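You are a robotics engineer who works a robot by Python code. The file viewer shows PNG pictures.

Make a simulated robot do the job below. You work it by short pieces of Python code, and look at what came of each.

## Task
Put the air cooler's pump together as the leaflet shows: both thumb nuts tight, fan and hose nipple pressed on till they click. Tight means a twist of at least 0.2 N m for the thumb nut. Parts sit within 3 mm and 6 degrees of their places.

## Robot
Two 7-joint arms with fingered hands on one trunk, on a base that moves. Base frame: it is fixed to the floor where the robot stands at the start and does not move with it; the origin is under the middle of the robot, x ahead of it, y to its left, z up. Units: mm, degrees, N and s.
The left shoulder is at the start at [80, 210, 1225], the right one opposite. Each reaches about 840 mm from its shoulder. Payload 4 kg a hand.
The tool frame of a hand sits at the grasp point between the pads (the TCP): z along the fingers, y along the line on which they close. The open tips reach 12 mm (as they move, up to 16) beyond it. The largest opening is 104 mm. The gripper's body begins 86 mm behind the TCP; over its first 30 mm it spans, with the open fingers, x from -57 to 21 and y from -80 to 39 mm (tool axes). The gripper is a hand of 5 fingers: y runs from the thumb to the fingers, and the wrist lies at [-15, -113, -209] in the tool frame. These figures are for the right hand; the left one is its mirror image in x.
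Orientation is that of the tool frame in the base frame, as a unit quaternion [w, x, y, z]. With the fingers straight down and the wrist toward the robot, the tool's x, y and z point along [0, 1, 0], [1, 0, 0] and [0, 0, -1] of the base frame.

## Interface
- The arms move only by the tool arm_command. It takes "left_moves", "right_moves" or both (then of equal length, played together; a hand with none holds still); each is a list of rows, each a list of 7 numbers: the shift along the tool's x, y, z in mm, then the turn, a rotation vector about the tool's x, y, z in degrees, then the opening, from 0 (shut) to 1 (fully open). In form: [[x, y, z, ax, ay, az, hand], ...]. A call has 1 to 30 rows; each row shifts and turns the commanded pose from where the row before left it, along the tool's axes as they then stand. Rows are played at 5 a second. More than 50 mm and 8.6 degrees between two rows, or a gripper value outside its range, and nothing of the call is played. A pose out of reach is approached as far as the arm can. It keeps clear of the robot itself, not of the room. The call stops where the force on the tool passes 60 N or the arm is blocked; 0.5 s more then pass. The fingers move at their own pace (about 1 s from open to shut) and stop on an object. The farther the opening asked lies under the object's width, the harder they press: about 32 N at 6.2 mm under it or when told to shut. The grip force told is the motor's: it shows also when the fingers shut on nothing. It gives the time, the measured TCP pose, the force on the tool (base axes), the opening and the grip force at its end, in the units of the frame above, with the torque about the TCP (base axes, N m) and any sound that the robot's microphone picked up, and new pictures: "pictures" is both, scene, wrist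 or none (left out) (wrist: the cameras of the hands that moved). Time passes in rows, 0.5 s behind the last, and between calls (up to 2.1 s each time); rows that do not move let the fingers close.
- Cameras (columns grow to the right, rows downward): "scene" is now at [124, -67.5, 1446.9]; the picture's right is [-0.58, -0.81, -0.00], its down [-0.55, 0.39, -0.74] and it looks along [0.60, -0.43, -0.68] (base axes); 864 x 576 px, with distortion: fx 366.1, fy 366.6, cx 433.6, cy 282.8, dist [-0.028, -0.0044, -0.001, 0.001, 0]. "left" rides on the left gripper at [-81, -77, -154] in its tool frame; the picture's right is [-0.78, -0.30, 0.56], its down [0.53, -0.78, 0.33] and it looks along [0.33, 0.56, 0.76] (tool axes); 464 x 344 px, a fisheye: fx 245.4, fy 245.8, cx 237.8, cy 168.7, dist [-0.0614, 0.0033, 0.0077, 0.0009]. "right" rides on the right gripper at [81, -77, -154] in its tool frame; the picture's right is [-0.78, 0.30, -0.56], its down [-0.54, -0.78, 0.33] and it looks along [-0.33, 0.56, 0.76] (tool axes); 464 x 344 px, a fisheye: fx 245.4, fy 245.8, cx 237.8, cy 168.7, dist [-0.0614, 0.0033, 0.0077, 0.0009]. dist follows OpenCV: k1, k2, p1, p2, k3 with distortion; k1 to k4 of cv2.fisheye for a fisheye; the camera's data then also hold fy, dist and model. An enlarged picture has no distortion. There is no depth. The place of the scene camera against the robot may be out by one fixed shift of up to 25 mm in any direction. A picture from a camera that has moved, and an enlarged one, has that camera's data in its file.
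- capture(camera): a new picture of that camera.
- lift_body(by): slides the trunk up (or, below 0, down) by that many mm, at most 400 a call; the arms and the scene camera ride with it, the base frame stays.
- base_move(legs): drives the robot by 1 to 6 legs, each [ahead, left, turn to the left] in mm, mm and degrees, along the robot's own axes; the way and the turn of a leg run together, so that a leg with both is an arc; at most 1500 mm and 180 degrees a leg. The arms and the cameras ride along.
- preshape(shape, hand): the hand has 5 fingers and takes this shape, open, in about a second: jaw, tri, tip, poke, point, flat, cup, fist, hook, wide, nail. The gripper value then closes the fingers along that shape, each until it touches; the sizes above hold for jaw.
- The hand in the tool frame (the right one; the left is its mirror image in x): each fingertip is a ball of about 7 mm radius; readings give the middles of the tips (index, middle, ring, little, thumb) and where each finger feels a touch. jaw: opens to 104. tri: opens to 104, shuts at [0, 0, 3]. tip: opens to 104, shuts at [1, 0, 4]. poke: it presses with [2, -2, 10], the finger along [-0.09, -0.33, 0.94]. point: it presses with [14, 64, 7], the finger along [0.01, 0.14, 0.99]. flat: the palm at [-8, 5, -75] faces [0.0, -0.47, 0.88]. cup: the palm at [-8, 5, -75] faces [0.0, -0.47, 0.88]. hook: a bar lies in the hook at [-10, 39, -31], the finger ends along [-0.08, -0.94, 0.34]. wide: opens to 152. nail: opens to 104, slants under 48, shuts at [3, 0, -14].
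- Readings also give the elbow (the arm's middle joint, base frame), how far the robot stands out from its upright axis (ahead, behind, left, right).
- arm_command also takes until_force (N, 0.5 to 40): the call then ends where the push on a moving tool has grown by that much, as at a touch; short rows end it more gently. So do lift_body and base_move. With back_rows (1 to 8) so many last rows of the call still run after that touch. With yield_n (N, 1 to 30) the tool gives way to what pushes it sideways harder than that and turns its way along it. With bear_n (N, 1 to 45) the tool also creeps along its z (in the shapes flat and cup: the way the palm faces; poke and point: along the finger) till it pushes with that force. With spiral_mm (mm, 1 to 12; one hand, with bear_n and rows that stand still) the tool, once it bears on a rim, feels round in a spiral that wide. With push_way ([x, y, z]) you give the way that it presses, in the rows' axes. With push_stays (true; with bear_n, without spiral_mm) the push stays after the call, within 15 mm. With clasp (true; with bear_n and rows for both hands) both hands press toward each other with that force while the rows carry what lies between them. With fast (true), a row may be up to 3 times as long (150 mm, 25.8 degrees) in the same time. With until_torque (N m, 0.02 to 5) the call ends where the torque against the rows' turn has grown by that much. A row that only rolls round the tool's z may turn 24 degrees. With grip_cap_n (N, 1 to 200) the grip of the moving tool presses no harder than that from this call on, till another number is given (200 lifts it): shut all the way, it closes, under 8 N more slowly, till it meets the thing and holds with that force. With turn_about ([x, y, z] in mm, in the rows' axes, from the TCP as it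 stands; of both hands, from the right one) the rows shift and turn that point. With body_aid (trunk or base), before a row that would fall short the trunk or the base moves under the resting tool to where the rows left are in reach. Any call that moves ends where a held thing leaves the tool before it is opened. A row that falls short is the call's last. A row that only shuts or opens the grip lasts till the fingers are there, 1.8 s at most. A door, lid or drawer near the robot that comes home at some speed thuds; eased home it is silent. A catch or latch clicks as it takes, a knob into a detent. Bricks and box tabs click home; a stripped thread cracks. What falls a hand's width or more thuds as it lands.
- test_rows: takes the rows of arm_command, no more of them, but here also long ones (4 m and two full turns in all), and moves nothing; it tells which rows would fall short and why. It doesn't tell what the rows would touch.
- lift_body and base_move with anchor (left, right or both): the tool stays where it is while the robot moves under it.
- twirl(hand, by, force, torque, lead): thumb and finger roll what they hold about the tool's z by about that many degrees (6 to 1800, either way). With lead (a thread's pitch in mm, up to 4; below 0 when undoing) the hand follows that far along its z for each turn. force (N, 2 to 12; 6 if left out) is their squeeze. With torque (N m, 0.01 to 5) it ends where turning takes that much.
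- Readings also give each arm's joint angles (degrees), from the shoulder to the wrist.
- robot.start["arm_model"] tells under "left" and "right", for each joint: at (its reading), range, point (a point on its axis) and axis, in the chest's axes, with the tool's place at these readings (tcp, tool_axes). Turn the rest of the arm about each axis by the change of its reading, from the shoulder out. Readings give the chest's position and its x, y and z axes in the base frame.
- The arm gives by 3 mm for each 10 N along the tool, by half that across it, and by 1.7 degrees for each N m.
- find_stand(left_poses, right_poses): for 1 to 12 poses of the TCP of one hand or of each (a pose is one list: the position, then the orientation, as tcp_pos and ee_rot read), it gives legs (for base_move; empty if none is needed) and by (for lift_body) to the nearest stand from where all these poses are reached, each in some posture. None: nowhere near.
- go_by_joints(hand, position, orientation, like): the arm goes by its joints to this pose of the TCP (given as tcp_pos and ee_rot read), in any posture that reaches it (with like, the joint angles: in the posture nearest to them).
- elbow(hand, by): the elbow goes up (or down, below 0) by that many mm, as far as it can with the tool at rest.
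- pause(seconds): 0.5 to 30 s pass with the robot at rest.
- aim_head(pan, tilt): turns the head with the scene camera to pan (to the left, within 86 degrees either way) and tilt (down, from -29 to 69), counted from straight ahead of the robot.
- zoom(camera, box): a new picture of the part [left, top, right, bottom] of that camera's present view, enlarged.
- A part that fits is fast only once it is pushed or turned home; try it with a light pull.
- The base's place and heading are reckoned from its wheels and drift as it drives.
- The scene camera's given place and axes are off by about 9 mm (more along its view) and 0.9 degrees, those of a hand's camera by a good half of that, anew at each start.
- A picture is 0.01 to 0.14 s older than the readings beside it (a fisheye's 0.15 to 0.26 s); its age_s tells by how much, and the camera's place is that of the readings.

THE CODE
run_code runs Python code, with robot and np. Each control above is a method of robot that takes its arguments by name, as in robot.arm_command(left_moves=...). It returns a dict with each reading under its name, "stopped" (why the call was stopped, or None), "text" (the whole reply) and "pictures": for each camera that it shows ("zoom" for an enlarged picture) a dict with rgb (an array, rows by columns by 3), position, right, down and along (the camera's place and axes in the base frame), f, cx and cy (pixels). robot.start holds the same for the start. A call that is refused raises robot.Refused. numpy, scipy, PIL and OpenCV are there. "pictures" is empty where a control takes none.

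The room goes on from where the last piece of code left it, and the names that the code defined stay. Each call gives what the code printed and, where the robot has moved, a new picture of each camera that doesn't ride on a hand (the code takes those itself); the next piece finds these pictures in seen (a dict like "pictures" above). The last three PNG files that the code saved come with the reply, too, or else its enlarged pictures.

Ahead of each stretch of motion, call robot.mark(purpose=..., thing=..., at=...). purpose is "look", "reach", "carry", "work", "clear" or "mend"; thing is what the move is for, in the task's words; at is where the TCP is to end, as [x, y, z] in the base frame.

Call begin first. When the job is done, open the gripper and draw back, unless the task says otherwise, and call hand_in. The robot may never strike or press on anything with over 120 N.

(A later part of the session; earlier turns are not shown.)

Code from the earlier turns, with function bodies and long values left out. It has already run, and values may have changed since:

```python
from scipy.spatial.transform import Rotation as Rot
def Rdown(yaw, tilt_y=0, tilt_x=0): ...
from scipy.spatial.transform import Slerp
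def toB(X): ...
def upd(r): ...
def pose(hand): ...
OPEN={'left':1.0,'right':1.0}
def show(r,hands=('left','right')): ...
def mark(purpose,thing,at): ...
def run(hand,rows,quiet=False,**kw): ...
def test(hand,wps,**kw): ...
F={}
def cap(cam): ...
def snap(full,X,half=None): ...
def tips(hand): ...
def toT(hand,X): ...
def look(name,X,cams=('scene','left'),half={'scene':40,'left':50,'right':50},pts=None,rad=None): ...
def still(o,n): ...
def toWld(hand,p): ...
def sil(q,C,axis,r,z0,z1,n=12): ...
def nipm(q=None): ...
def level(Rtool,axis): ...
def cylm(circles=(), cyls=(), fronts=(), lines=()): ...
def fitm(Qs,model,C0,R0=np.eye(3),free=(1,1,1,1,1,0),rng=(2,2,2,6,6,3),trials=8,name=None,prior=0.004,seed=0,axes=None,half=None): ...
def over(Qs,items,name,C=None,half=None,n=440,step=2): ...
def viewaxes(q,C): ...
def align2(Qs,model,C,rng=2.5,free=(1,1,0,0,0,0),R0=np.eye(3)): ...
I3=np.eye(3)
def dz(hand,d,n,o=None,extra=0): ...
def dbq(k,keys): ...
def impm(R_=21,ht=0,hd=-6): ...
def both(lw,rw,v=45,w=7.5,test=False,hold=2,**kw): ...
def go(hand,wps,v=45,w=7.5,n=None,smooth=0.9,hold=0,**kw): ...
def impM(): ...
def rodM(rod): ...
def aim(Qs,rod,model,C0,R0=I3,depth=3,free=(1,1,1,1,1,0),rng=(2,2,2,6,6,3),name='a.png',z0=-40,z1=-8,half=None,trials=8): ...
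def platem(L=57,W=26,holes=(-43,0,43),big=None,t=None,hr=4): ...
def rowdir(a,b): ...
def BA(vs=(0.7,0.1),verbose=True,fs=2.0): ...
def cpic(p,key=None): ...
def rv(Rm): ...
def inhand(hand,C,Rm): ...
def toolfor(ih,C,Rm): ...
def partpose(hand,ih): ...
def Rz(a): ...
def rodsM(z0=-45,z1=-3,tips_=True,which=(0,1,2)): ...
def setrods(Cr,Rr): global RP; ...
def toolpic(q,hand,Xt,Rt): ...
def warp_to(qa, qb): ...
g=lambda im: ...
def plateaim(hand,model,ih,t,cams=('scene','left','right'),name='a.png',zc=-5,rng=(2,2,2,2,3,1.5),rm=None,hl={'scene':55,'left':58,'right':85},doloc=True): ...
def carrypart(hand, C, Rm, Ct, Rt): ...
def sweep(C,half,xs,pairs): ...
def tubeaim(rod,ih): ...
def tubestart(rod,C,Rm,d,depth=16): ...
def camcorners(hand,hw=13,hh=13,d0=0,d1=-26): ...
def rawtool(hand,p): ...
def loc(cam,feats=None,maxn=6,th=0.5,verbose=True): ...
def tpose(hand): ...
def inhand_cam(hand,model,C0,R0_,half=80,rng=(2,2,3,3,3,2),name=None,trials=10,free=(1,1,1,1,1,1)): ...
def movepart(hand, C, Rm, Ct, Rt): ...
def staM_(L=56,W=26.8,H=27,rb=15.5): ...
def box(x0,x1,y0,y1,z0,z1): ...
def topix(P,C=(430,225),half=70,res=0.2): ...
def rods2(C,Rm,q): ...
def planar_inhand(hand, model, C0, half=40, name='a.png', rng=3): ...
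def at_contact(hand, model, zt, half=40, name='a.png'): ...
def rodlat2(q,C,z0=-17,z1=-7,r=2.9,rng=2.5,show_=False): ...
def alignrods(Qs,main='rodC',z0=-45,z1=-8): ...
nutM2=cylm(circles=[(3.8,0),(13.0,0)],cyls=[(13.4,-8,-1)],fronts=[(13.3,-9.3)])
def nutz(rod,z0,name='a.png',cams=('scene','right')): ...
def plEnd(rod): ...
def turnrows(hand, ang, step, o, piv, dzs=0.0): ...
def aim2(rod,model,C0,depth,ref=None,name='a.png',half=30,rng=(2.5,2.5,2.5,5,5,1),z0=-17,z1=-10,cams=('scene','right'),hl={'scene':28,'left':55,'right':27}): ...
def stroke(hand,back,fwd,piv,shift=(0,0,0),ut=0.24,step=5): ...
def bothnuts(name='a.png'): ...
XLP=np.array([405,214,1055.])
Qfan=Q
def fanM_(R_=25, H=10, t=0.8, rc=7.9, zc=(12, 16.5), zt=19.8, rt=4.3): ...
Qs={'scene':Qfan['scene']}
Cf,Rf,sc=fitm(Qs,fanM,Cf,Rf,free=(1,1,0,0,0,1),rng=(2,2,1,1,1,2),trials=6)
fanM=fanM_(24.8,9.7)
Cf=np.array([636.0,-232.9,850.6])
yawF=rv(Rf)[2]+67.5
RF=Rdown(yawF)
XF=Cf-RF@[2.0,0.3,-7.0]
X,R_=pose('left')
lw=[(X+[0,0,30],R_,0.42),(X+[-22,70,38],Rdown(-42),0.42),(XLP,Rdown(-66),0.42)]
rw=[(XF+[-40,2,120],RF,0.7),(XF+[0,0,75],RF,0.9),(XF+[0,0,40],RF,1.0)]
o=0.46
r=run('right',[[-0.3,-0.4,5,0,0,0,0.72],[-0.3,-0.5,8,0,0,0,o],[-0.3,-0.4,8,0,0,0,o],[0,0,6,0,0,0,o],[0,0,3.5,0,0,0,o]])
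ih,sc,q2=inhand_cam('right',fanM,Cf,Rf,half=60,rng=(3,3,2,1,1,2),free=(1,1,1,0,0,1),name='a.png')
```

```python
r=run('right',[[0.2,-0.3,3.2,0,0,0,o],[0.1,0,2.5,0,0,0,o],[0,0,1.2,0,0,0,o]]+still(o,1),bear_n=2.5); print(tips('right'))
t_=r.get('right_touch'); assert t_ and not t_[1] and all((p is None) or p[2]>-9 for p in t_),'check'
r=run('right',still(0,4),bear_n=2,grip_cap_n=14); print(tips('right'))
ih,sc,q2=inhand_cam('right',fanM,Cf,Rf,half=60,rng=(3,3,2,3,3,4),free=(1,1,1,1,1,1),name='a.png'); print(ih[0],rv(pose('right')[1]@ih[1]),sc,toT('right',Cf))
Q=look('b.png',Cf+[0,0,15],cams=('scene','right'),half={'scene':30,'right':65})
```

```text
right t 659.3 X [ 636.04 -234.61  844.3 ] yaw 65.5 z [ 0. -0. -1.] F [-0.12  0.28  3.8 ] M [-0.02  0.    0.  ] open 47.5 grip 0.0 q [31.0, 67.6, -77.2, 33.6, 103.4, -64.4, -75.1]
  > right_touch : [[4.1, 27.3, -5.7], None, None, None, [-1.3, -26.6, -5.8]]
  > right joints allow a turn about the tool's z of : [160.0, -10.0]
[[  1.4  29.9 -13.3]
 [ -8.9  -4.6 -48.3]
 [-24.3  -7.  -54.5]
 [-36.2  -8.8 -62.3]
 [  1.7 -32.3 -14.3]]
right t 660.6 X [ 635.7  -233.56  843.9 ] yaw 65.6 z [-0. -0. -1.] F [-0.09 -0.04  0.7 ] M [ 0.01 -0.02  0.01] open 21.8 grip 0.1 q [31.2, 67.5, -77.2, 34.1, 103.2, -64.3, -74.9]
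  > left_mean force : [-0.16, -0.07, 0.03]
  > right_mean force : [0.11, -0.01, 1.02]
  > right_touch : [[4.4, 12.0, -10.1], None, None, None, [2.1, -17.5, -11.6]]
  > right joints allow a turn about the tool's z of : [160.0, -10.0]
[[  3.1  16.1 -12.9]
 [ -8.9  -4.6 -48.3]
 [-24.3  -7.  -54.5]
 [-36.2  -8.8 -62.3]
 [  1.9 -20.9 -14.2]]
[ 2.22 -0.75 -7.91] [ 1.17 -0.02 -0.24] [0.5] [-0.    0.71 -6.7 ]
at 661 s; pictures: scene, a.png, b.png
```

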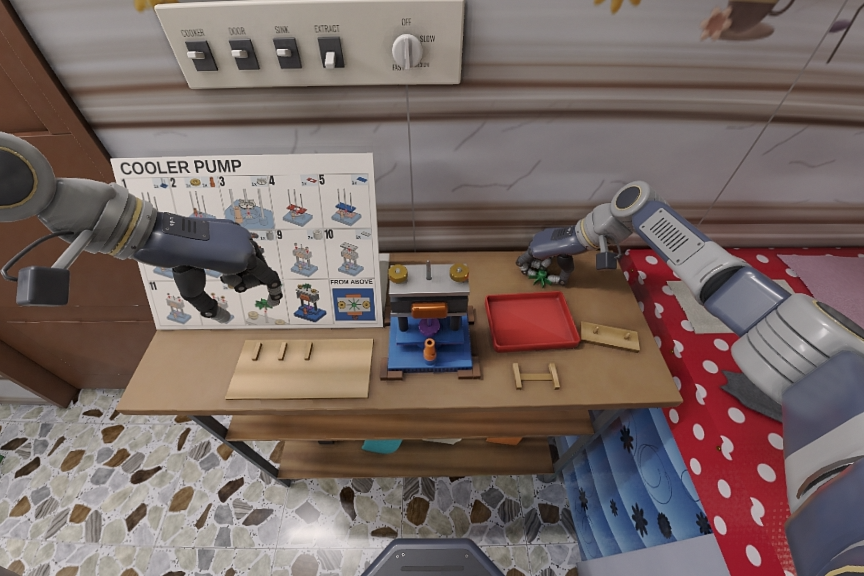

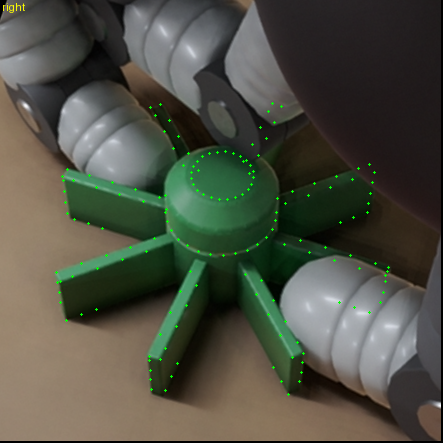

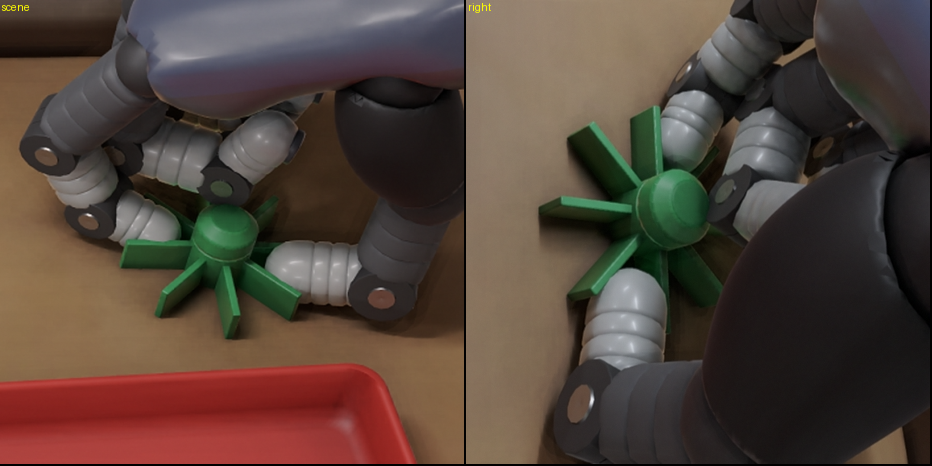

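```python
r=run('right',still(0,3),bear_n=2,grip_cap_n=14); print(tips('right'))
assert r['right_gripper_force']>5 and r['right_opening']>10
mark('carry','fan',F['rodC']+[0,0,-22])
r=run('right',dz('right',4,1)+dz('right',16,2)+still(0,2)); print(tips('right'))
ih,sc,q2=inhand_cam('right',fanM,toWld('right',[2.3,-0.7,-7.5]),Rz(-0.5),half=60,rng=(3,3,2,4,4,4),free=(1,1,1,1,1,1),name='a.png',trials=14); print(ih[0],rv(pose('right')[1]@ih[1]),sc)
```

```text
right t 661.7 X [ 637.51 -231.16  845.2 ] yaw 65.6 z [ 0. -0. -1.] F [-0.72  1.43  4.3 ] M [ 0.04 -0.01  0.  ] open 13.5 grip 0.0 q [31.2, 67.7, -77.1, 34.1, 103.4, -64.5, -74.8]
  > left_mean force : [-0.23, 0.01, 0.15]
  > right_mean force : [0.02, 0.58, 4.0]
  > right_touch : [[2.4, 9.5, -5.7], None, None, None, [2.5, -17.3, -8.1]]
  > right joints allow a turn about the tool's z of : [160.0, -10.0]
[[  3.1  13.8 -11.2]
 [ -8.9  -4.6 -48.3]
 [-24.3  -7.  -54.5]
 [-36.2  -8.8 -62.3]
 [  1.6 -21.1 -13. ]]
Traceback (most recent call last):
  File "code231", line 3, in <module>
    assert r['right_gripper_force']>5 and r['right_opening']>10
           ^^^^^^^^^^^^^^^^^^^^^^^^^^^^^^^^^^^^^^^^^^^^^^^^^^^^
AssertionError
at 662 s; pictures: scene
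```

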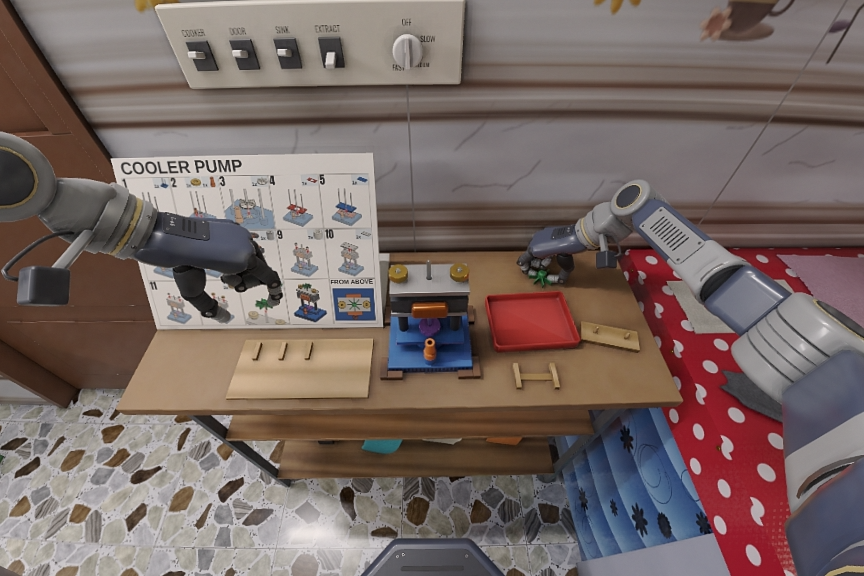

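```python
r=run('right',still(0,3)); print(tips('right'))
ih,sc,q2=inhand_cam('right',fanM,toWld('right',[2.3,-0.7,-7.0]),Rz(-0.5),half=60,rng=(3,3,2,4,4,4),free=(1,1,1,1,1,1),name='a.png',trials=14); print(ih[0],rv(pose('right')[1]@ih[1]),sc)
Q=look('b.png',Cf+[0,0,15],cams=('scene','right'),half={'scene':30,'right':65})
```

```text
right t 662.5 X [ 637.11 -233.29  846.1 ] yaw 65.6 z [ 0. -0. -1.] F [-0.14  2.11  5.9 ] M [ 0.05 -0.02  0.  ] open 11.5 grip 0.0 q [31.1, 67.7, -77.1, 34.1, 103.4, -64.6, -74.9]
  > left_mean force : [0.19, -0.03, 0.26]
  > right_mean force : [0.06, 1.48, 4.91]
  > right_touch : [[2.8, 10.5, -4.8], None, None, None, [2.4, -17.4, -7.5]]
  > right joints allow a turn about the tool's z of : [160.0, -10.0]
[[  2.3  12.6 -11.1]
 [ -8.9  -4.6 -48.3]
 [-24.3  -7.  -54.5]
 [-36.2  -8.8 -62.3]
 [  1.1 -21.1 -12.4]]
[ 2.97 -3.62 -6.5 ] [-0.35  0.18 -3.48] [0.52]
at 663 s; pictures: scene, a.png, b.png
```

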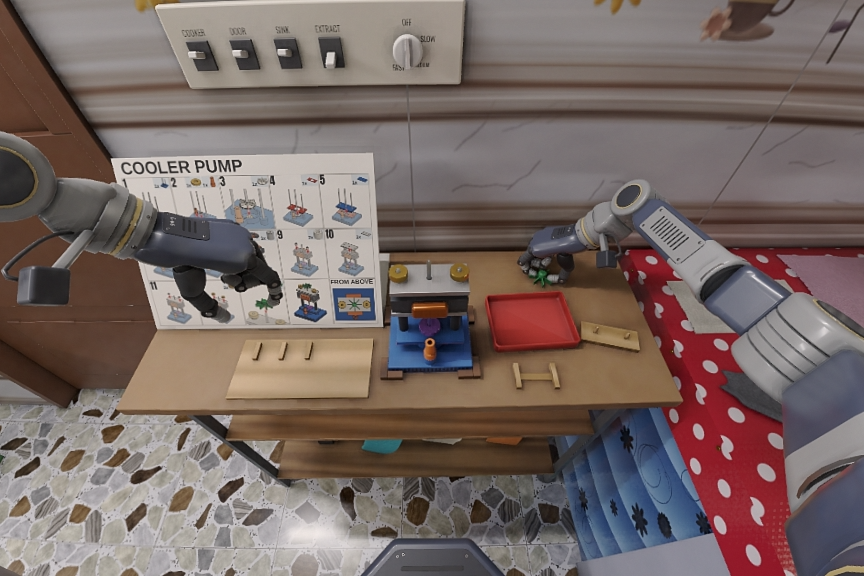

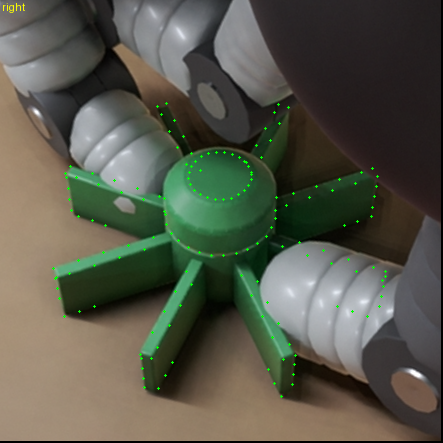

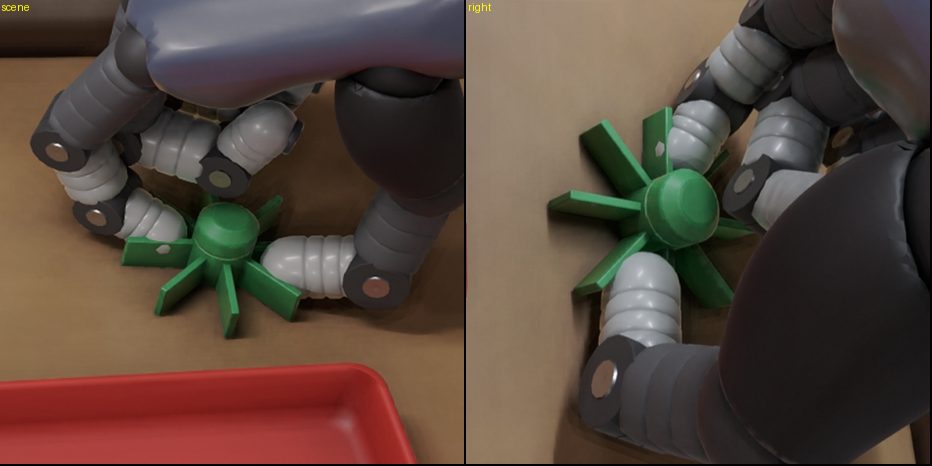

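```python
mark('carry','fan',F['rodC']+[0,0,-22])
r=run('right',dz('right',5,1)+dz('right',16,2)+still(0,3)); print(tips('right'))
ih,sc,q2=inhand_cam('right',fanM,toWld('right',[2.8,-3,-6.5]),Rz(-3),half=60,rng=(3,3,3,5,5,4),free=(1,1,1,1,1,1),name='a.png',trials=14); print(ih[0],rv(pose('right')[1]@ih[1]),sc)
Q=look('b.png',Cf+[0,0,30],cams=('scene','right'),half={'scene':30,'right':65})
```

```text
right t 664.2 X [ 636.58 -235.36  865.7 ] yaw 65.6 z [ 0.  0. -1.] F [-0.13  0.05 -0.8 ] M [-0.    0.03  0.  ] open 9.4 grip 13.9 q [32.7, 69.1, -76.7, 37.0, 102.6, -66.0, -72.5]
  > left_mean force : [0.19, -0.06, -0.06]
  > right_mean force : [-0.27, -0.08, -0.09]
  > right_touch : [[6.8, 11.3, -5.3], None, None, None, [1.2, -13.4, -10.5]]
  > right joints allow a turn about the tool's z of : [170.0, -20.0]
[[  8.   14.   -9.8]
 [ -8.2  -2.9 -57.4]
 [-24.8  -6.4 -64.1]
 [-35.4  -6.  -69.9]
 [  1.8 -16.9 -14.4]]
[-0.66 -2.82 -8.07] [ 4.56  5.21 -2.69] [0.2]
at 664 s; pictures: scene, a.png, b.png
```

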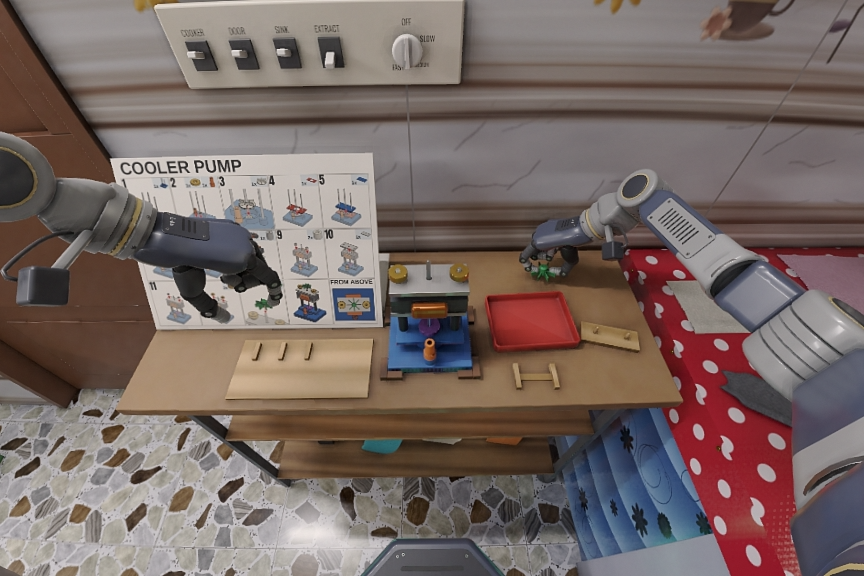

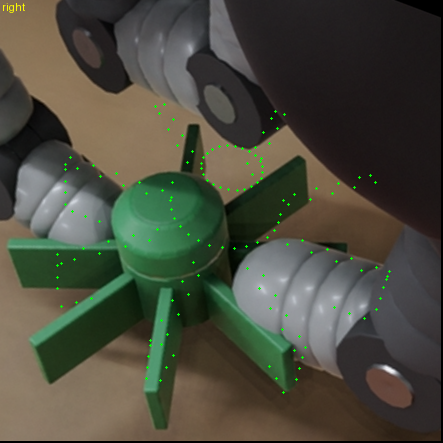

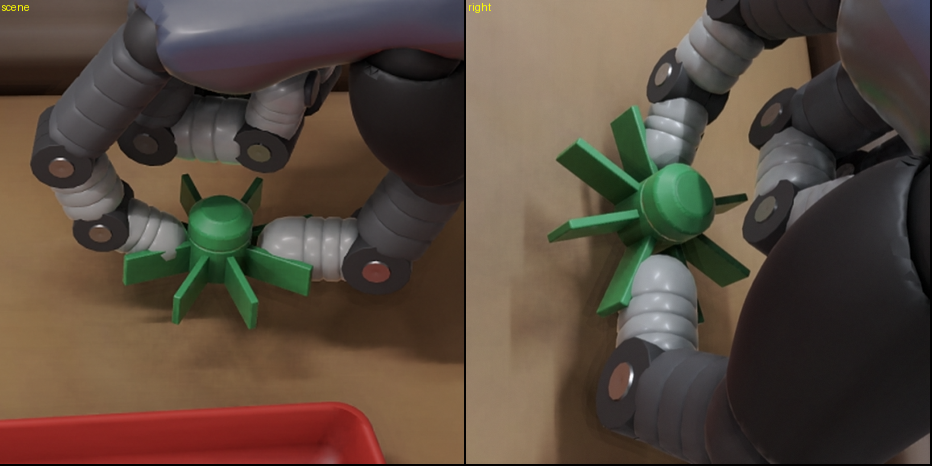

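```python
Q=look(None,Cf+[-3,0,28],cams=('scene','right'),half={'scene':28,'right':62})
best=None
for a in(8,14,20):
  for tx in(-8,0):
    C0=toWld('right',[6,-1.5,-5]); R0_=Rot.from_rotvec(np.radians(tx)*pose('right')[1][:,0]).as_matrix()@Rz(a)
    C,Rm,sc=fitm({'right':Q['right']},fanM,C0,R0_,free=(1,1,1,1,1,1),rng=(2.5,2.5,2.5,5,5,4),trials=6); print(a,tx,C,rv(Rm),sc)
    if best is None or sum(sc)>sum(best[2]): best=(C,Rm,sc)
C,Rm,sc=best
Cs_,Rs_,ss=fitm({'scene':Q['scene']},fanM,C,Rm,free=(1,1,1,1,1,1),rng=(2.5,2.5,2.5,3,3,3),trials=10); print('scene',Cs_,rv(Rs_),ss)
over(Q,[(fanM,C,Rm)],'a.png',half=34,n=700,step=1)
Xc,Rc_=rawtool('right',Q['right']['raw']) if False else pose('right')
print('in tool',Rc_.T@(C-Xc),'axis',Rc_.T@Rm[:,2])
```

```text
8 -8 [ 632.69 -233.18  870.51] [-2.29 -3.06 14.68] [0.45]
8 0 [ 630.8  -234.84  871.53] [-5.37  0.71 13.16] [0.56]
14 -8 [ 631.29 -234.14  870.22] [-4.21  1.97 14.44] [0.49]
14 0 [ 631.1  -234.55  870.87] [-4.86  1.25 13.5 ] [0.54]
20 -8 [ 631.67 -233.09  871.15] [-1.26 -1.55 15.84] [0.42]
20 0 [ 631.23 -234.3   870.42] [-4.3   2.36 13.99] [0.51]
scene [ 633.   -232.84  870.03] [-5.69  0.17 11.21] [0.46]
in tool [ 5.48 -1.9  -5.83] axis [ 0.04  0.09 -1.  ]
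at 664 s; pictures: a.png
```

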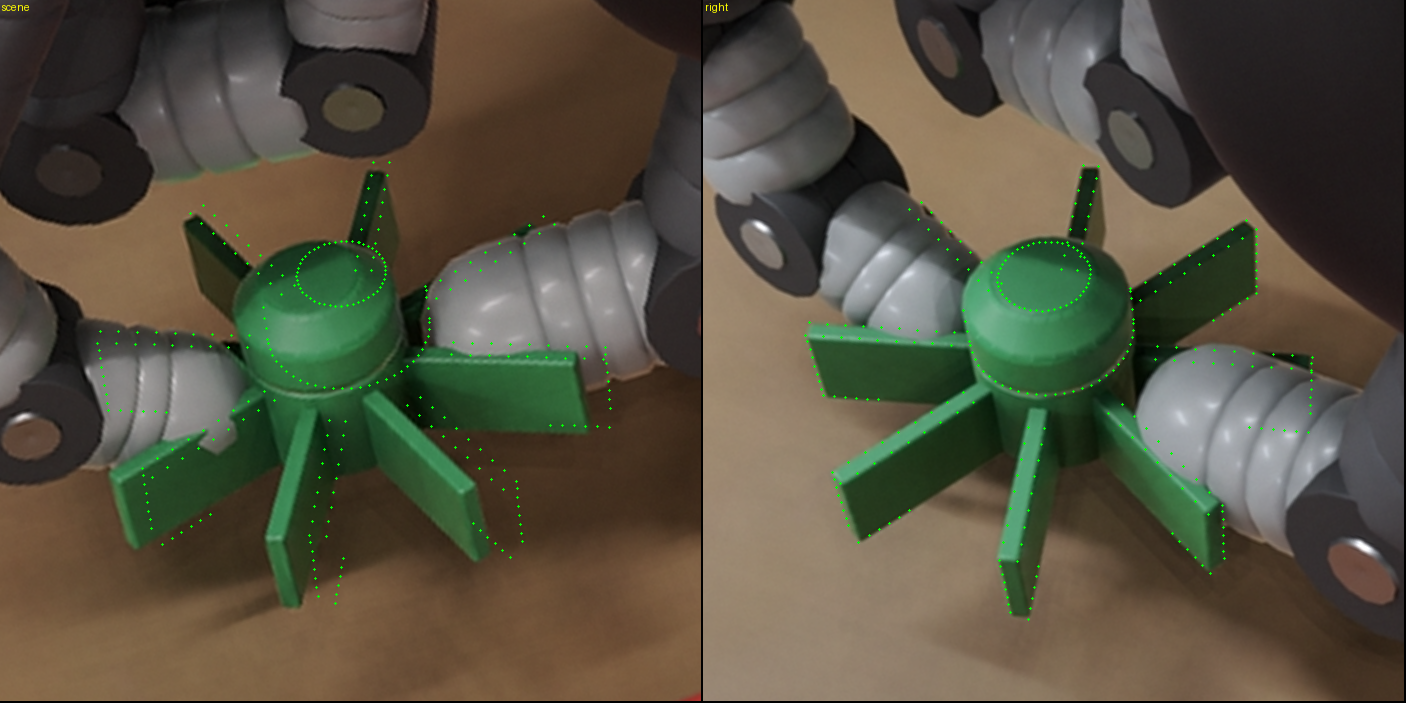

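```python
ih0,sc,q2=inhand_cam('right',fanM,C,Rm,half=60,rng=(2,2,2,3,3,3),trials=12); print(ih0[0],ih0[1][:,2],rv(pose('right')[1]@ih0[1]),sc)
r=upd(robot.pause(seconds=0.8)); show(r,['right']); print(tips('right'))
ih,sc,q2=inhand_cam('right',fanM,C,Rm,half=60,rng=(2,2,2,3,3,3),name='a.png',trials=12); print(ih[0],ih[1][:,2],rv(pose('right')[1]@ih[1]),sc)
```

```text
[ 5.47 -1.43 -6.26] [ 0.04  0.09 -1.  ] [-5.51  0.74 13.08] [0.56]
right t 665.0 X [ 636.49 -235.4   865.7 ] yaw 65.6 z [ 0.  0. -1.] F [-0.04  0.09 -0.8 ] M [-0.01 -0.03  0.01] open 9.3 grip 14.4 q [32.7, 69.1, -76.7, 37.0, 102.6, -66.0, -72.5]
  > left_mean force : [-0.01, -0.19, 0.07]
  > right_mean force : [-0.04, -0.11, -0.24]
  > right_touch : [[6.8, 11.3, -5.0], None, None, None, [1.8, -13.6, -9.3]]
[[  8.   14.   -9.8]
 [ -8.7  -1.9 -59.8]
 [-24.6  -3.2 -66.3]
 [-37.2  -5.1 -69.7]
 [  1.8 -16.9 -14.4]]
[ 5.07 -1.24 -5.53] [-0.    0.15 -0.99] [-7.31  4.17  8.72] [0.56]
at 665 s; pictures: scene, a.png
```

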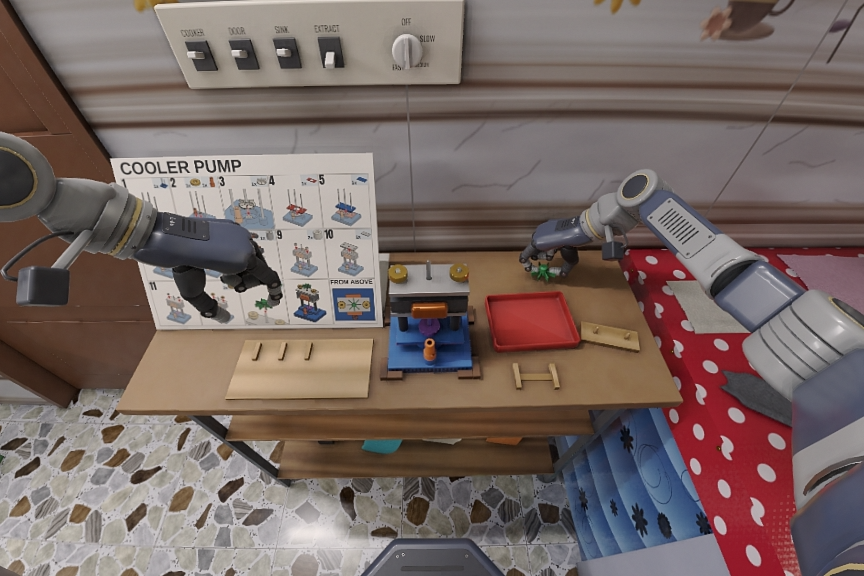

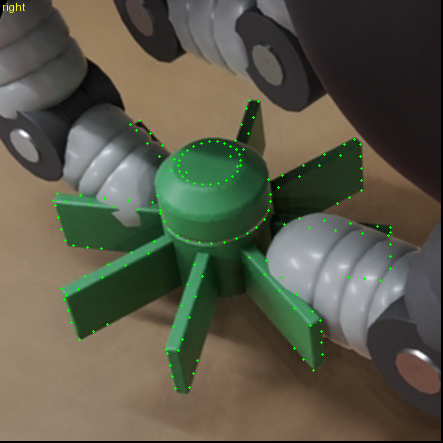

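```python
mark('mend','fan',pose('right')[0]-[0,0,14])
r=run('right',dz('right',-14,2)+still(0,4),grip_cap_n=4); print(tips('right'))
def fanfit(C0,name='a.png',starts=((0,0),(8,-5),(4,-2),(12,-7)),yaw0=0):
    best=None
    for a,tx in starts:
        R0_=Rot.from_rotvec(np.radians(tx)*pose('right')[1][:,0]).as_matrix()@Rz(yaw0+a)
        ih,sc,q=inhand_cam('right',fanM,C0,R0_,half=60,rng=(2.5,2.5,2.5,4,4,4),trials=7)
        if best is None or sc[0]>best[1][0]: best=(ih,sc,q)
    ih,sc,q=best; Xc,Rc_=rawtool('right',cap('right')); over({'right':q},[(fanM,Xc+Rc_@ih[0],Rc_@ih[1])],name,half=34,n=600,step=1)
    print(ih[0],'axis',ih[1][:,2].round(3),'world',rv(pose('right')[1]@ih[1]),sc); return ih
ih=fanfit(toWld('right',[3.5,-1,-6.5]))
```

```text
right t 666.2 X [ 637.34 -234.6   850.  ] yaw 65.6 z [ 0.  0. -1.] F [ 0.24  0.21 -0.5 ] M [0.02 0.02 0.02] open 10.6 grip 2.7 q [31.8, 67.8, -76.3, 35.1, 102.3, -65.2, -74.2]
  > left_mean force : [0.26, 0.12, -0.03]
  > right_mean force : [0.18, 0.27, 0.02]
  > right_touch : [[3.3, 13.1, -9.5], None, None, None, [2.8, -15.1, -12.8]]
  > right joints allow a turn about the tool's z of : [170.0, -20.0]
[[  3.4  13.9 -10.7]
 [ -9.   -3.5 -55. ]
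 [-25.2  -5.7 -61.8]
 [-36.4  -7.1 -67. ]
 [  2.6 -16.7 -13.8]]
[ 2.31  0.13 -4.99] axis [-0.01  0.12 -0.99] world [-6.09  3.42  1.57] [0.41]
at 666 s; pictures: scene, a.png
```

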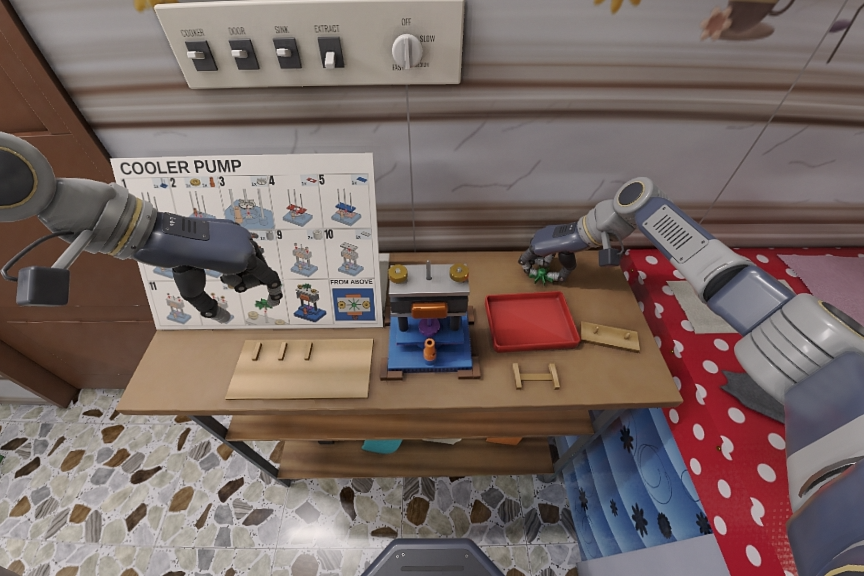

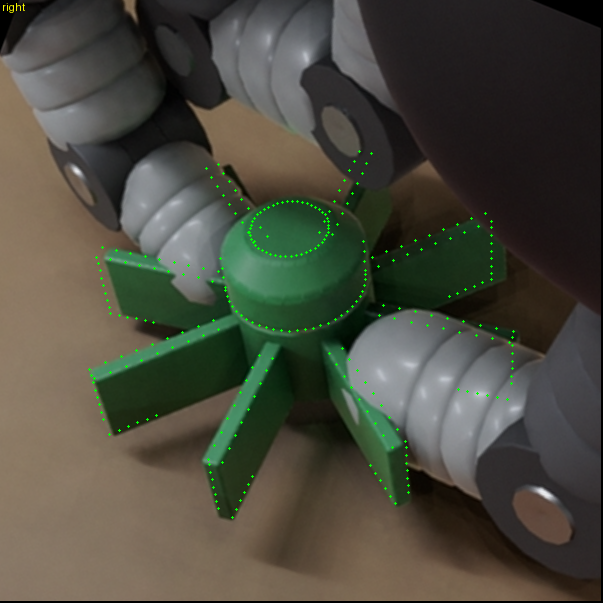

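```python
C0=toWld('right',[2.6,0,-5.5]); q=cpic(snap(cap('right'),C0,60)); qs=cpic(snap(cap('scene'),C0+[0,0,8],26))
Xc,Rc_=rawtool('right',cap('right')); res=[]
for ty in(-10,-5,0,5,10):
    R0_=Rot.from_rotvec(np.radians(-7)*Rc_[:,0]+np.radians(ty)*Rc_[:,1]).as_matrix()@Rz(1)
    C,Rm,sc=fitm({'right':q},fanM,Xc+Rc_@[2.6,0,-5.5],R0_,free=(1,1,1,1,1,1),rng=(2,2,2,4,4,4),trials=7); res.append((sc[0],C,Rm)); print(ty,Rc_.T@(C-Xc),Rc_.T@Rm[:,2],rv(Rm),sc)
sc,C,Rm=max(res,key=lambda a:a[0])
C2,R2,s2=fitm({'scene':qs},fanM,C,Rm,free=(1,1,1,1,1,1),rng=(2.5,2.5,2.5,4,4,3),trials=12); print('scene',rv(R2),s2)
over({'right':q},[(fanM,C,Rm)],'a.png',half=34,n=600,step=1); over({'scene':qs},[(fanM,C2,R2)],'b.png',half=34,n=600,step=1)
ihF=(Rc_.T@(C-Xc),Rc_.T@Rm)
```

```text
-10 [ 1.28  0.96 -6.81] [ 0.14 -0.01 -0.99] [-3.   -7.29  1.19] [0.36]
-5 [ 1.67  0.49 -7.1 ] [ 0.1   0.   -0.99] [-2.49 -5.26  0.95] [0.36]
0 [ 1.69  1.47 -6.58] [ 0.06 -0.03 -1.  ] [ 0.07 -4.1   3.72] [0.33]
5 [ 3.11  1.93 -6.06] [-0.04 -0.06 -1.  ] [4.02 0.81 2.26] [0.28]
10 [ 4.89  1.25 -4.8 ] [-0.13 -0.14 -0.98] [10.5   3.03  3.12] [0.25]
scene [-6.84 -2.22  1.35] [0.44]
at 666 s; pictures: a.png, b.png
```

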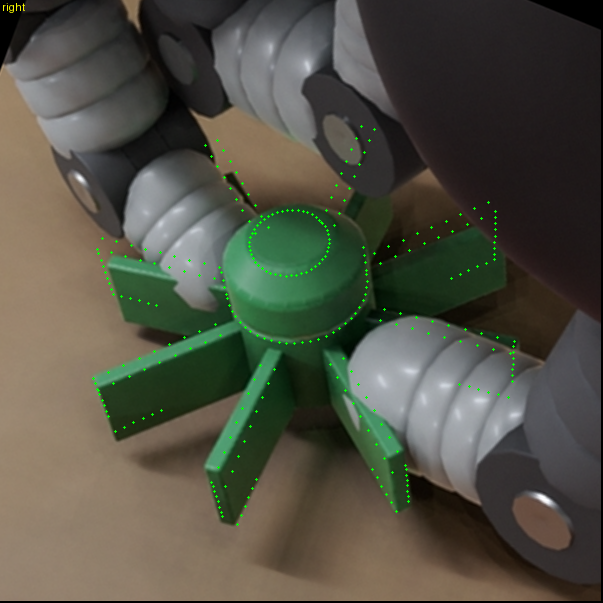

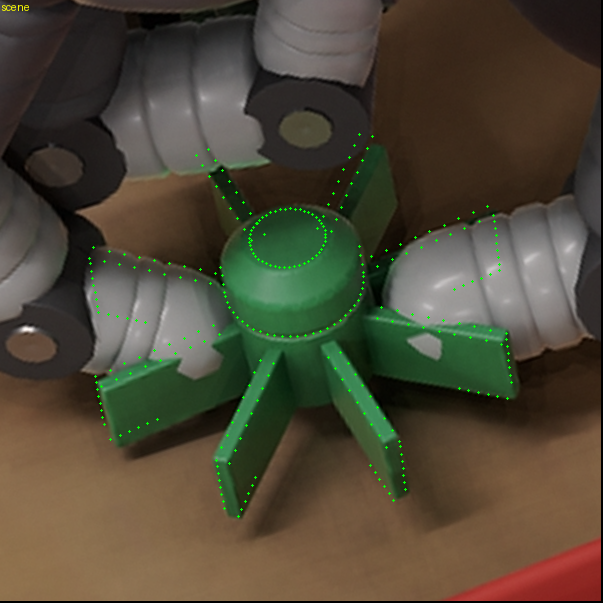

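```python
def fansearch(qd,C0,yaw0,tl=(-12,-4,4,12),ctr=(0,0),rngp=2.0):
    res=[]
    for tx in tl:
        for ty in tl:
            R0_=Rot.from_rotvec(np.radians([ctr[0]+tx,ctr[1]+ty,0])).as_matrix()@Rz(yaw0)
            C,Rm,sc=fitm(qd,fanM,C0,R0_,free=(1,1,1,1,1,1),rng=(rngp,rngp,rngp,4,4,4),trials=3); res.append((np.mean(sc),C,Rm))
    res.sort(key=lambda a:-a[0]); 
    for s,C,Rm in res[:3]: print(round(s,2),C,rv(Rm))
    s,C,Rm=res[0]; return fitm(qd,fanM,C,Rm,free=(1,1,1,1,1,1),rng=(1,1,1,2,2,2),trials=6)
import time; t0=time.time()
C,Rm,sc=fansearch({'right':q},Xc+Rc_@[2.6,0,-5.5],1,tl=(-8,0,8),ctr=(-8,4)); print(Rc_.T@(C-Xc),Rc_.T@Rm[:,2],rv(Rm),sc,time.time()-t0)
C2,R2,s2=fitm({'scene':qs},fanM,C,Rm,free=(1,1,1,1,1,1),rng=(2.5,2.5,2.5,3,3,3),trials=12); print('scene',rv(R2),s2)
over({'right':q},[(fanM,C,Rm)],'a.png',half=34,n=600,step=1); over({'scene':qs},[(fanM,C2,R2)],'b.png',half=34,n=600,step=1)
ihF=(Rc_.T@(C-Xc),Rc_.T@Rm)
```

```text
0.48 [ 635.43 -235.49  856.73] [-9.34  2.77 -0.58]
0.48 [ 634.66 -235.95  857.77] [-8.78  2.35 -0.86]
0.47 [ 634.43 -235.72  857.85] [-7.85  3.54  0.28]
[ 2.37 -1.53 -6.2 ] [ 0.01  0.17 -0.99] [-9.3   3.51 -0.71] [0.48] 57.039018392562866
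scene [-8.38  2.83 -0.62] [0.48]
at 666 s; pictures: a.png, b.png
```

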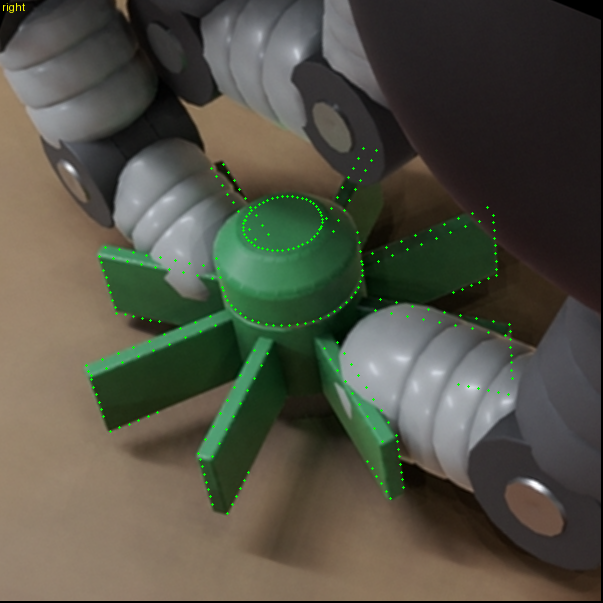

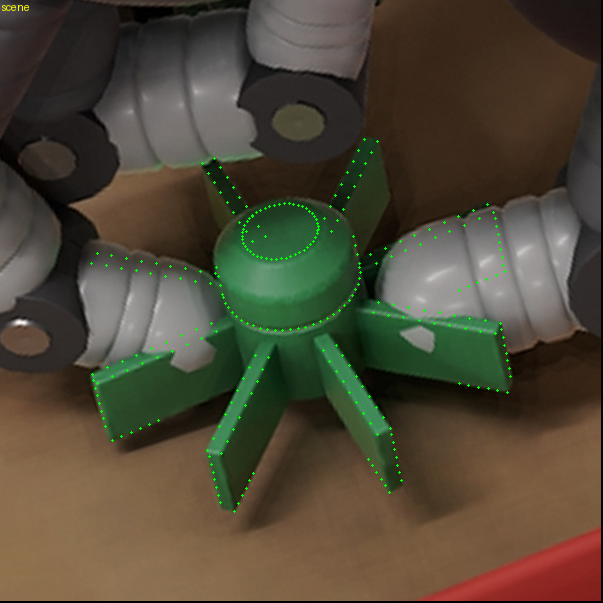

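```python
ihF=(np.array([2.5,-1.0,-5.8]),Rc_.T@Rot.from_rotvec(np.radians([-8.9,3.1,-0.65])).as_matrix())
X,R_=pose('right')
Xh,Rh=toolfor(ihF,F['rodC']+[0,0,7.5],Rz(0.8-45)); print(Xh,Rh[:,2],np.degrees(np.arctan2(Rh[1,1],Rh[0,1])))
Rm_=Slerp([0,1],Rot.from_matrix([R_,Rh]))
wp=[(X+[0,0,30],R_,0),(X+[-30,40,150],Rm_(0.45).as_matrix(),0),(np.r_[530,-75,1078],Rm_(0.85).as_matrix(),0),(np.r_[Xh[:2]+[4,-6],1080],Rh,0),(Xh,Rh,0)]
test('right',wp,v=34)
mark('carry','fan',Xh-[0,0,20])
go('right',wp,v=34,hold=6); print(tips('right'))
C0,R0_=partpose('right',ihF)
ih,sc,q2=inhand_cam('right',fanM,C0,R0_,half=60,rng=(2,2,2,4,4,4),name='a.png',trials=14); print(ih[0],ih[1][:,2],rv(pose('right')[1]@ih[1]),sc)
```

```text
[ 486.75   -6.09 1061.36] [ 0.15  0.07 -0.99] 21.983111479331846
14 every row is in reach
right fingertips at the last pose, as now bent (base frame): [[650.0, -421.0, 1075.0], [626.0, -433.0, 1116.0], [621.0, -449.0, 1122.0], [619.0, -460.0, 1127.0], [619.0, -421.0, 1073.0]]
right t 670.9 X [ 486.95   -4.69 1061.8 ] yaw 22.1 z [ 0.14  0.07 -0.99] F [ 0.49 -0.12 -0.3 ] M [-0.01 -0.01  0.01] open 10.9 grip 4.6 q [28.3, 92.6, -85.7, 110.2, 52.9, -70.7, 66.5]
  > left_mean force : [-0.15, 0.01, -0.01]
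  > right_mean force : [-0.2, -0.14, -0.17]
  > right_touch : [[1.6, 10.9, -8.9], None, None, None, [2.8, -15.7, -12.6]]
  > right joints allow a turn about the tool's z of : [130.0, -200.0]
[[  3.4  13.9 -10.7]
 [ -9.   -3.5 -55. ]
 [-25.2  -5.7 -61.8]
 [-37.2  -7.2 -68.3]
 [  1.9 -16.9 -14.1]]
[ 1.98 -1.15 -6.3 ] [ 0.01  0.15 -0.99] [  0.14  -0.02 -44.49] [0.49]
at 671 s; pictures: scene, a.png
```

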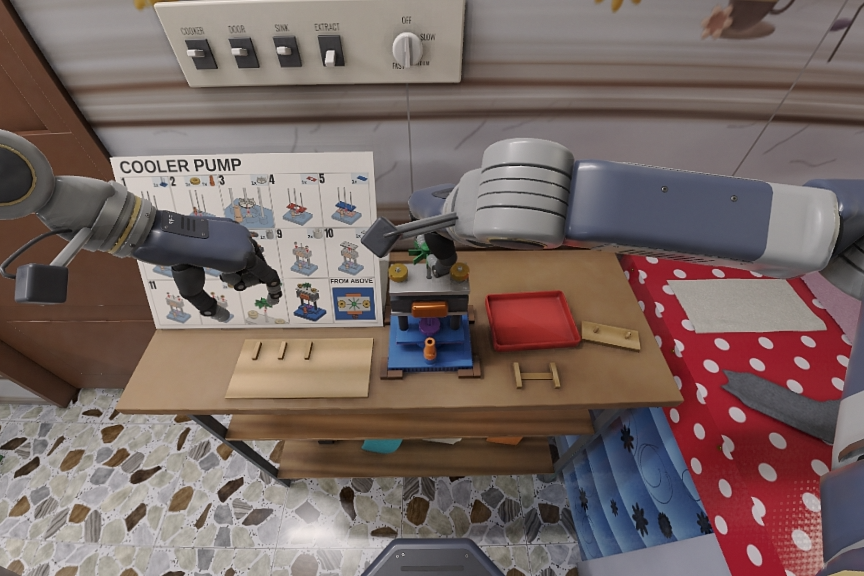

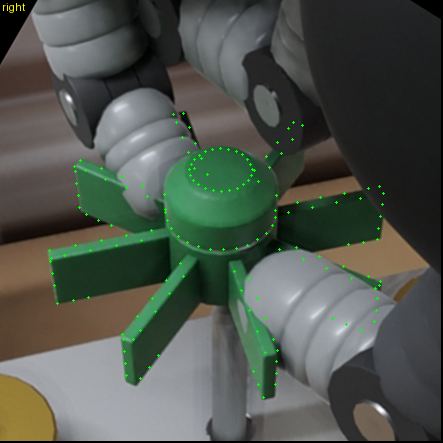

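```python
def pumpTop(C,Rm,q):
    Ps=[];Ts=[]
    for y in(43.1,-43.1):
        a,b=nutM2(C+Rm@[0,y,-20.9],Rm,q); Ps.append(a);Ts.append(b)
    a,b=sil(q,C,Rm[:,2],2.95,-34,-12,30); Ps.append(a);Ts.append(b)
    return np.vstack(Ps),np.vstack(Ts)
def fanaim(C0,R0_,name='a.png',refit=False,cams=('scene','left','right'),rng=(2.5,2.5,2.5,3,3,3)):
    Q=look(None,F['rodC']-[0,0,6],cams=cams,half={'scene':45,'left':50,'right':82}); out={}
    if refit:
        Cr,Rr,sc=fitm({'scene':Q['scene']},pumpTop,F['rodC'],RP,free=(1,1,0,0,0,1),rng=(2,2,1,1,1,1.5),trials=8); print('pump',Cr,rv(Rr),sc); setrods(Cr,Rr)
    for c,q in Q.items():
        A=viewaxes(q,F['rodC']); Ci,_,s0=fitm({c:q},pumpTop,F['rodC'],RP,free=(1,1,0,0,0,0),rng=(2.5,2.5,1,1,1,1),trials=6,axes=A)
        q2=dict(q); q2['position']=q['position']-(Ci-F['rodC']); out[c]=q2; print(c,((Ci-F['rodC'])@A)[:2],s0,end='; ')
    print()
    out=alignrods(out,'rodC',-33,-14)
    C,Rm,sc=fitm(out,fanM,C0,R0_,free=(1,1,1,1,1,1),rng=rng,trials=10)
    for c,q in out.items():
        Ci,_,si=fitm({c:q},fanM,C,Rm,free=(1,1,0,0,0,0),rng=(1.2,1.2,1,1,1,1),trials=3,axes=viewaxes(q,C)); print('  ',c,((Ci-C)@viewaxes(q,C))[:2],si,end=';')
    print('\nfan underside - shaft tip',C-F['rodC'],'axis',Rm[:,2].round(3),'rot',rv(Rm),sc)
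    over(out,[(fanM,C,Rm),(pumpTop,F['rodC'],RP)],name,C=F['rodC']-[0,0,6],half=50,n=560); return C,Rm
ihF=ih; C0,R0_=partpose('right',ihF)
C,Rm=fanaim(C0,R0_,refit=True)
```

```text
pump [ 484.7    -4.05 1059.45] [0.   0.   1.04] [0.67]
scene [-0. -0.] [0.67]; left [-0.92  1.08] [0.56]; right [ 0.92 -1.38] [0.47]; 
  rod in scene -0.0 0.8;  rod in left 0.05 0.52;  rod in right -0.0 0.68;
   scene [ 0.02 -0.4 ] [0.36];   left [ 0.05 -0.02] [0.48];   right [-0.    0.04] [0.48];
fan underside - shaft tip [-1.11  1.73  8.54] axis [-0.02  0.01  1.  ] rot [  0.09  -1.28 -45.07] [0.35, 0.48, 0.48]
at 671 s; pictures: a.png
```

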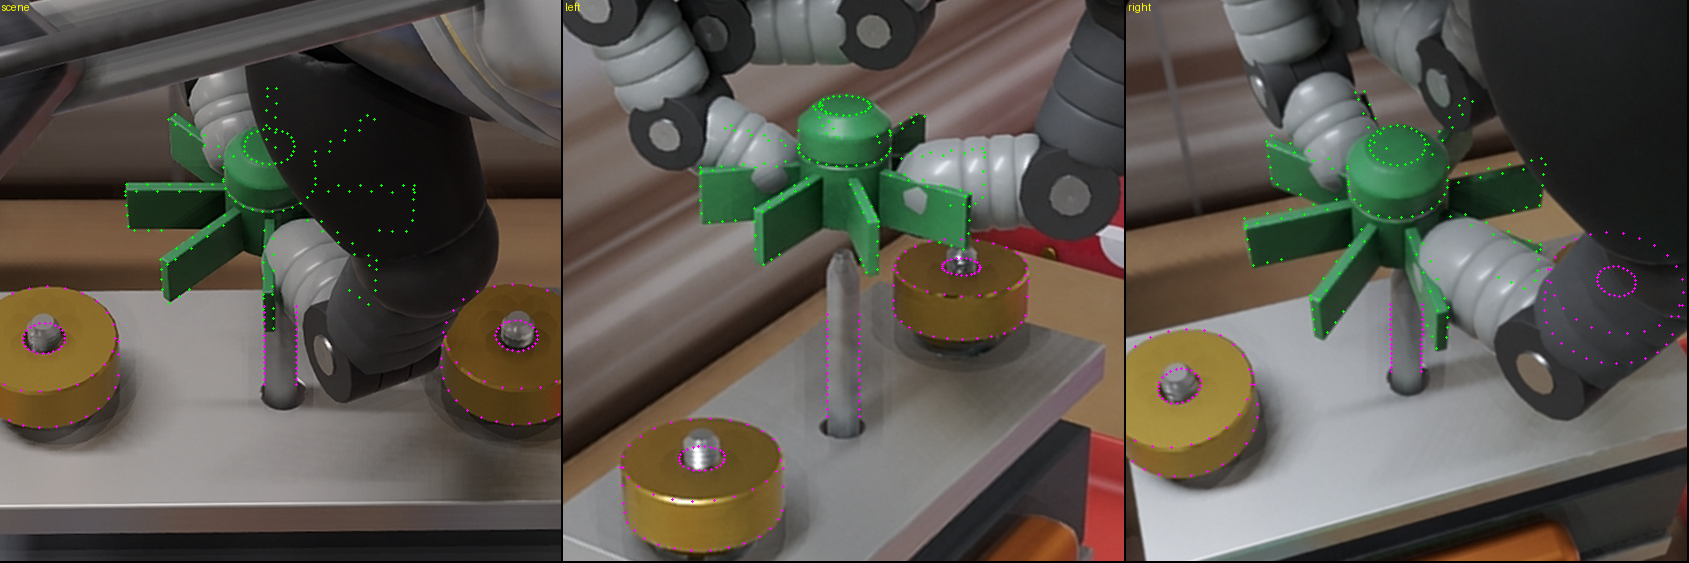

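```python
X1,R1=movepart('right',C,Rm,F['rodC']+[0,0,2.2],Rz(1.0-45))
go('right',[(X1,R1,0)],n=3,hold=3)
C,Rm=fanaim(F['rodC']+[0,0,2.2],Rz(-44))
```

```text
right t 672.2 X [ 487.79   -6.4  1056.5 ] yaw 22.8 z [ 0.12  0.08 -0.99] F [-0.55 -0.23 -0.3 ] M [-0.   -0.02 -0.01] open 10.9 grip 4.4 q [29.3, 91.7, -86.0, 109.6, 53.6, -69.1, 64.5]
  > left_mean force : [0.4, -0.39, -0.22]
  > right_mean force : [0.14, -0.08, -0.13]
  > right_touch : [[2.0, 11.0, -8.4], None, None, None, [3.2, -14.9, -13.5]]
  > right joints allow a turn about the tool's z of : [130.0, -200.0]
scene [ 0.07 -0.03] [0.63]; left [-0.9   0.98] [0.53]; right [1.17 0.35] [0.47]; 
  rod in scene 0.05 0.8;  rod in left 0.2 0.53;  rod in right 0.15 0.72;
   scene [ 0.01 -0.1 ] [0.39];   left [0.17 0.02] [0.5];   right [ 0.14 -0.39] [0.48];
fan underside - shaft tip [ 1.54 -0.83  2.3 ] axis [0. 0. 1.] rot [ -0.22  -0.04 -43.9 ] [0.38, 0.5, 0.45]
at 672 s; pictures: scene, a.png
```

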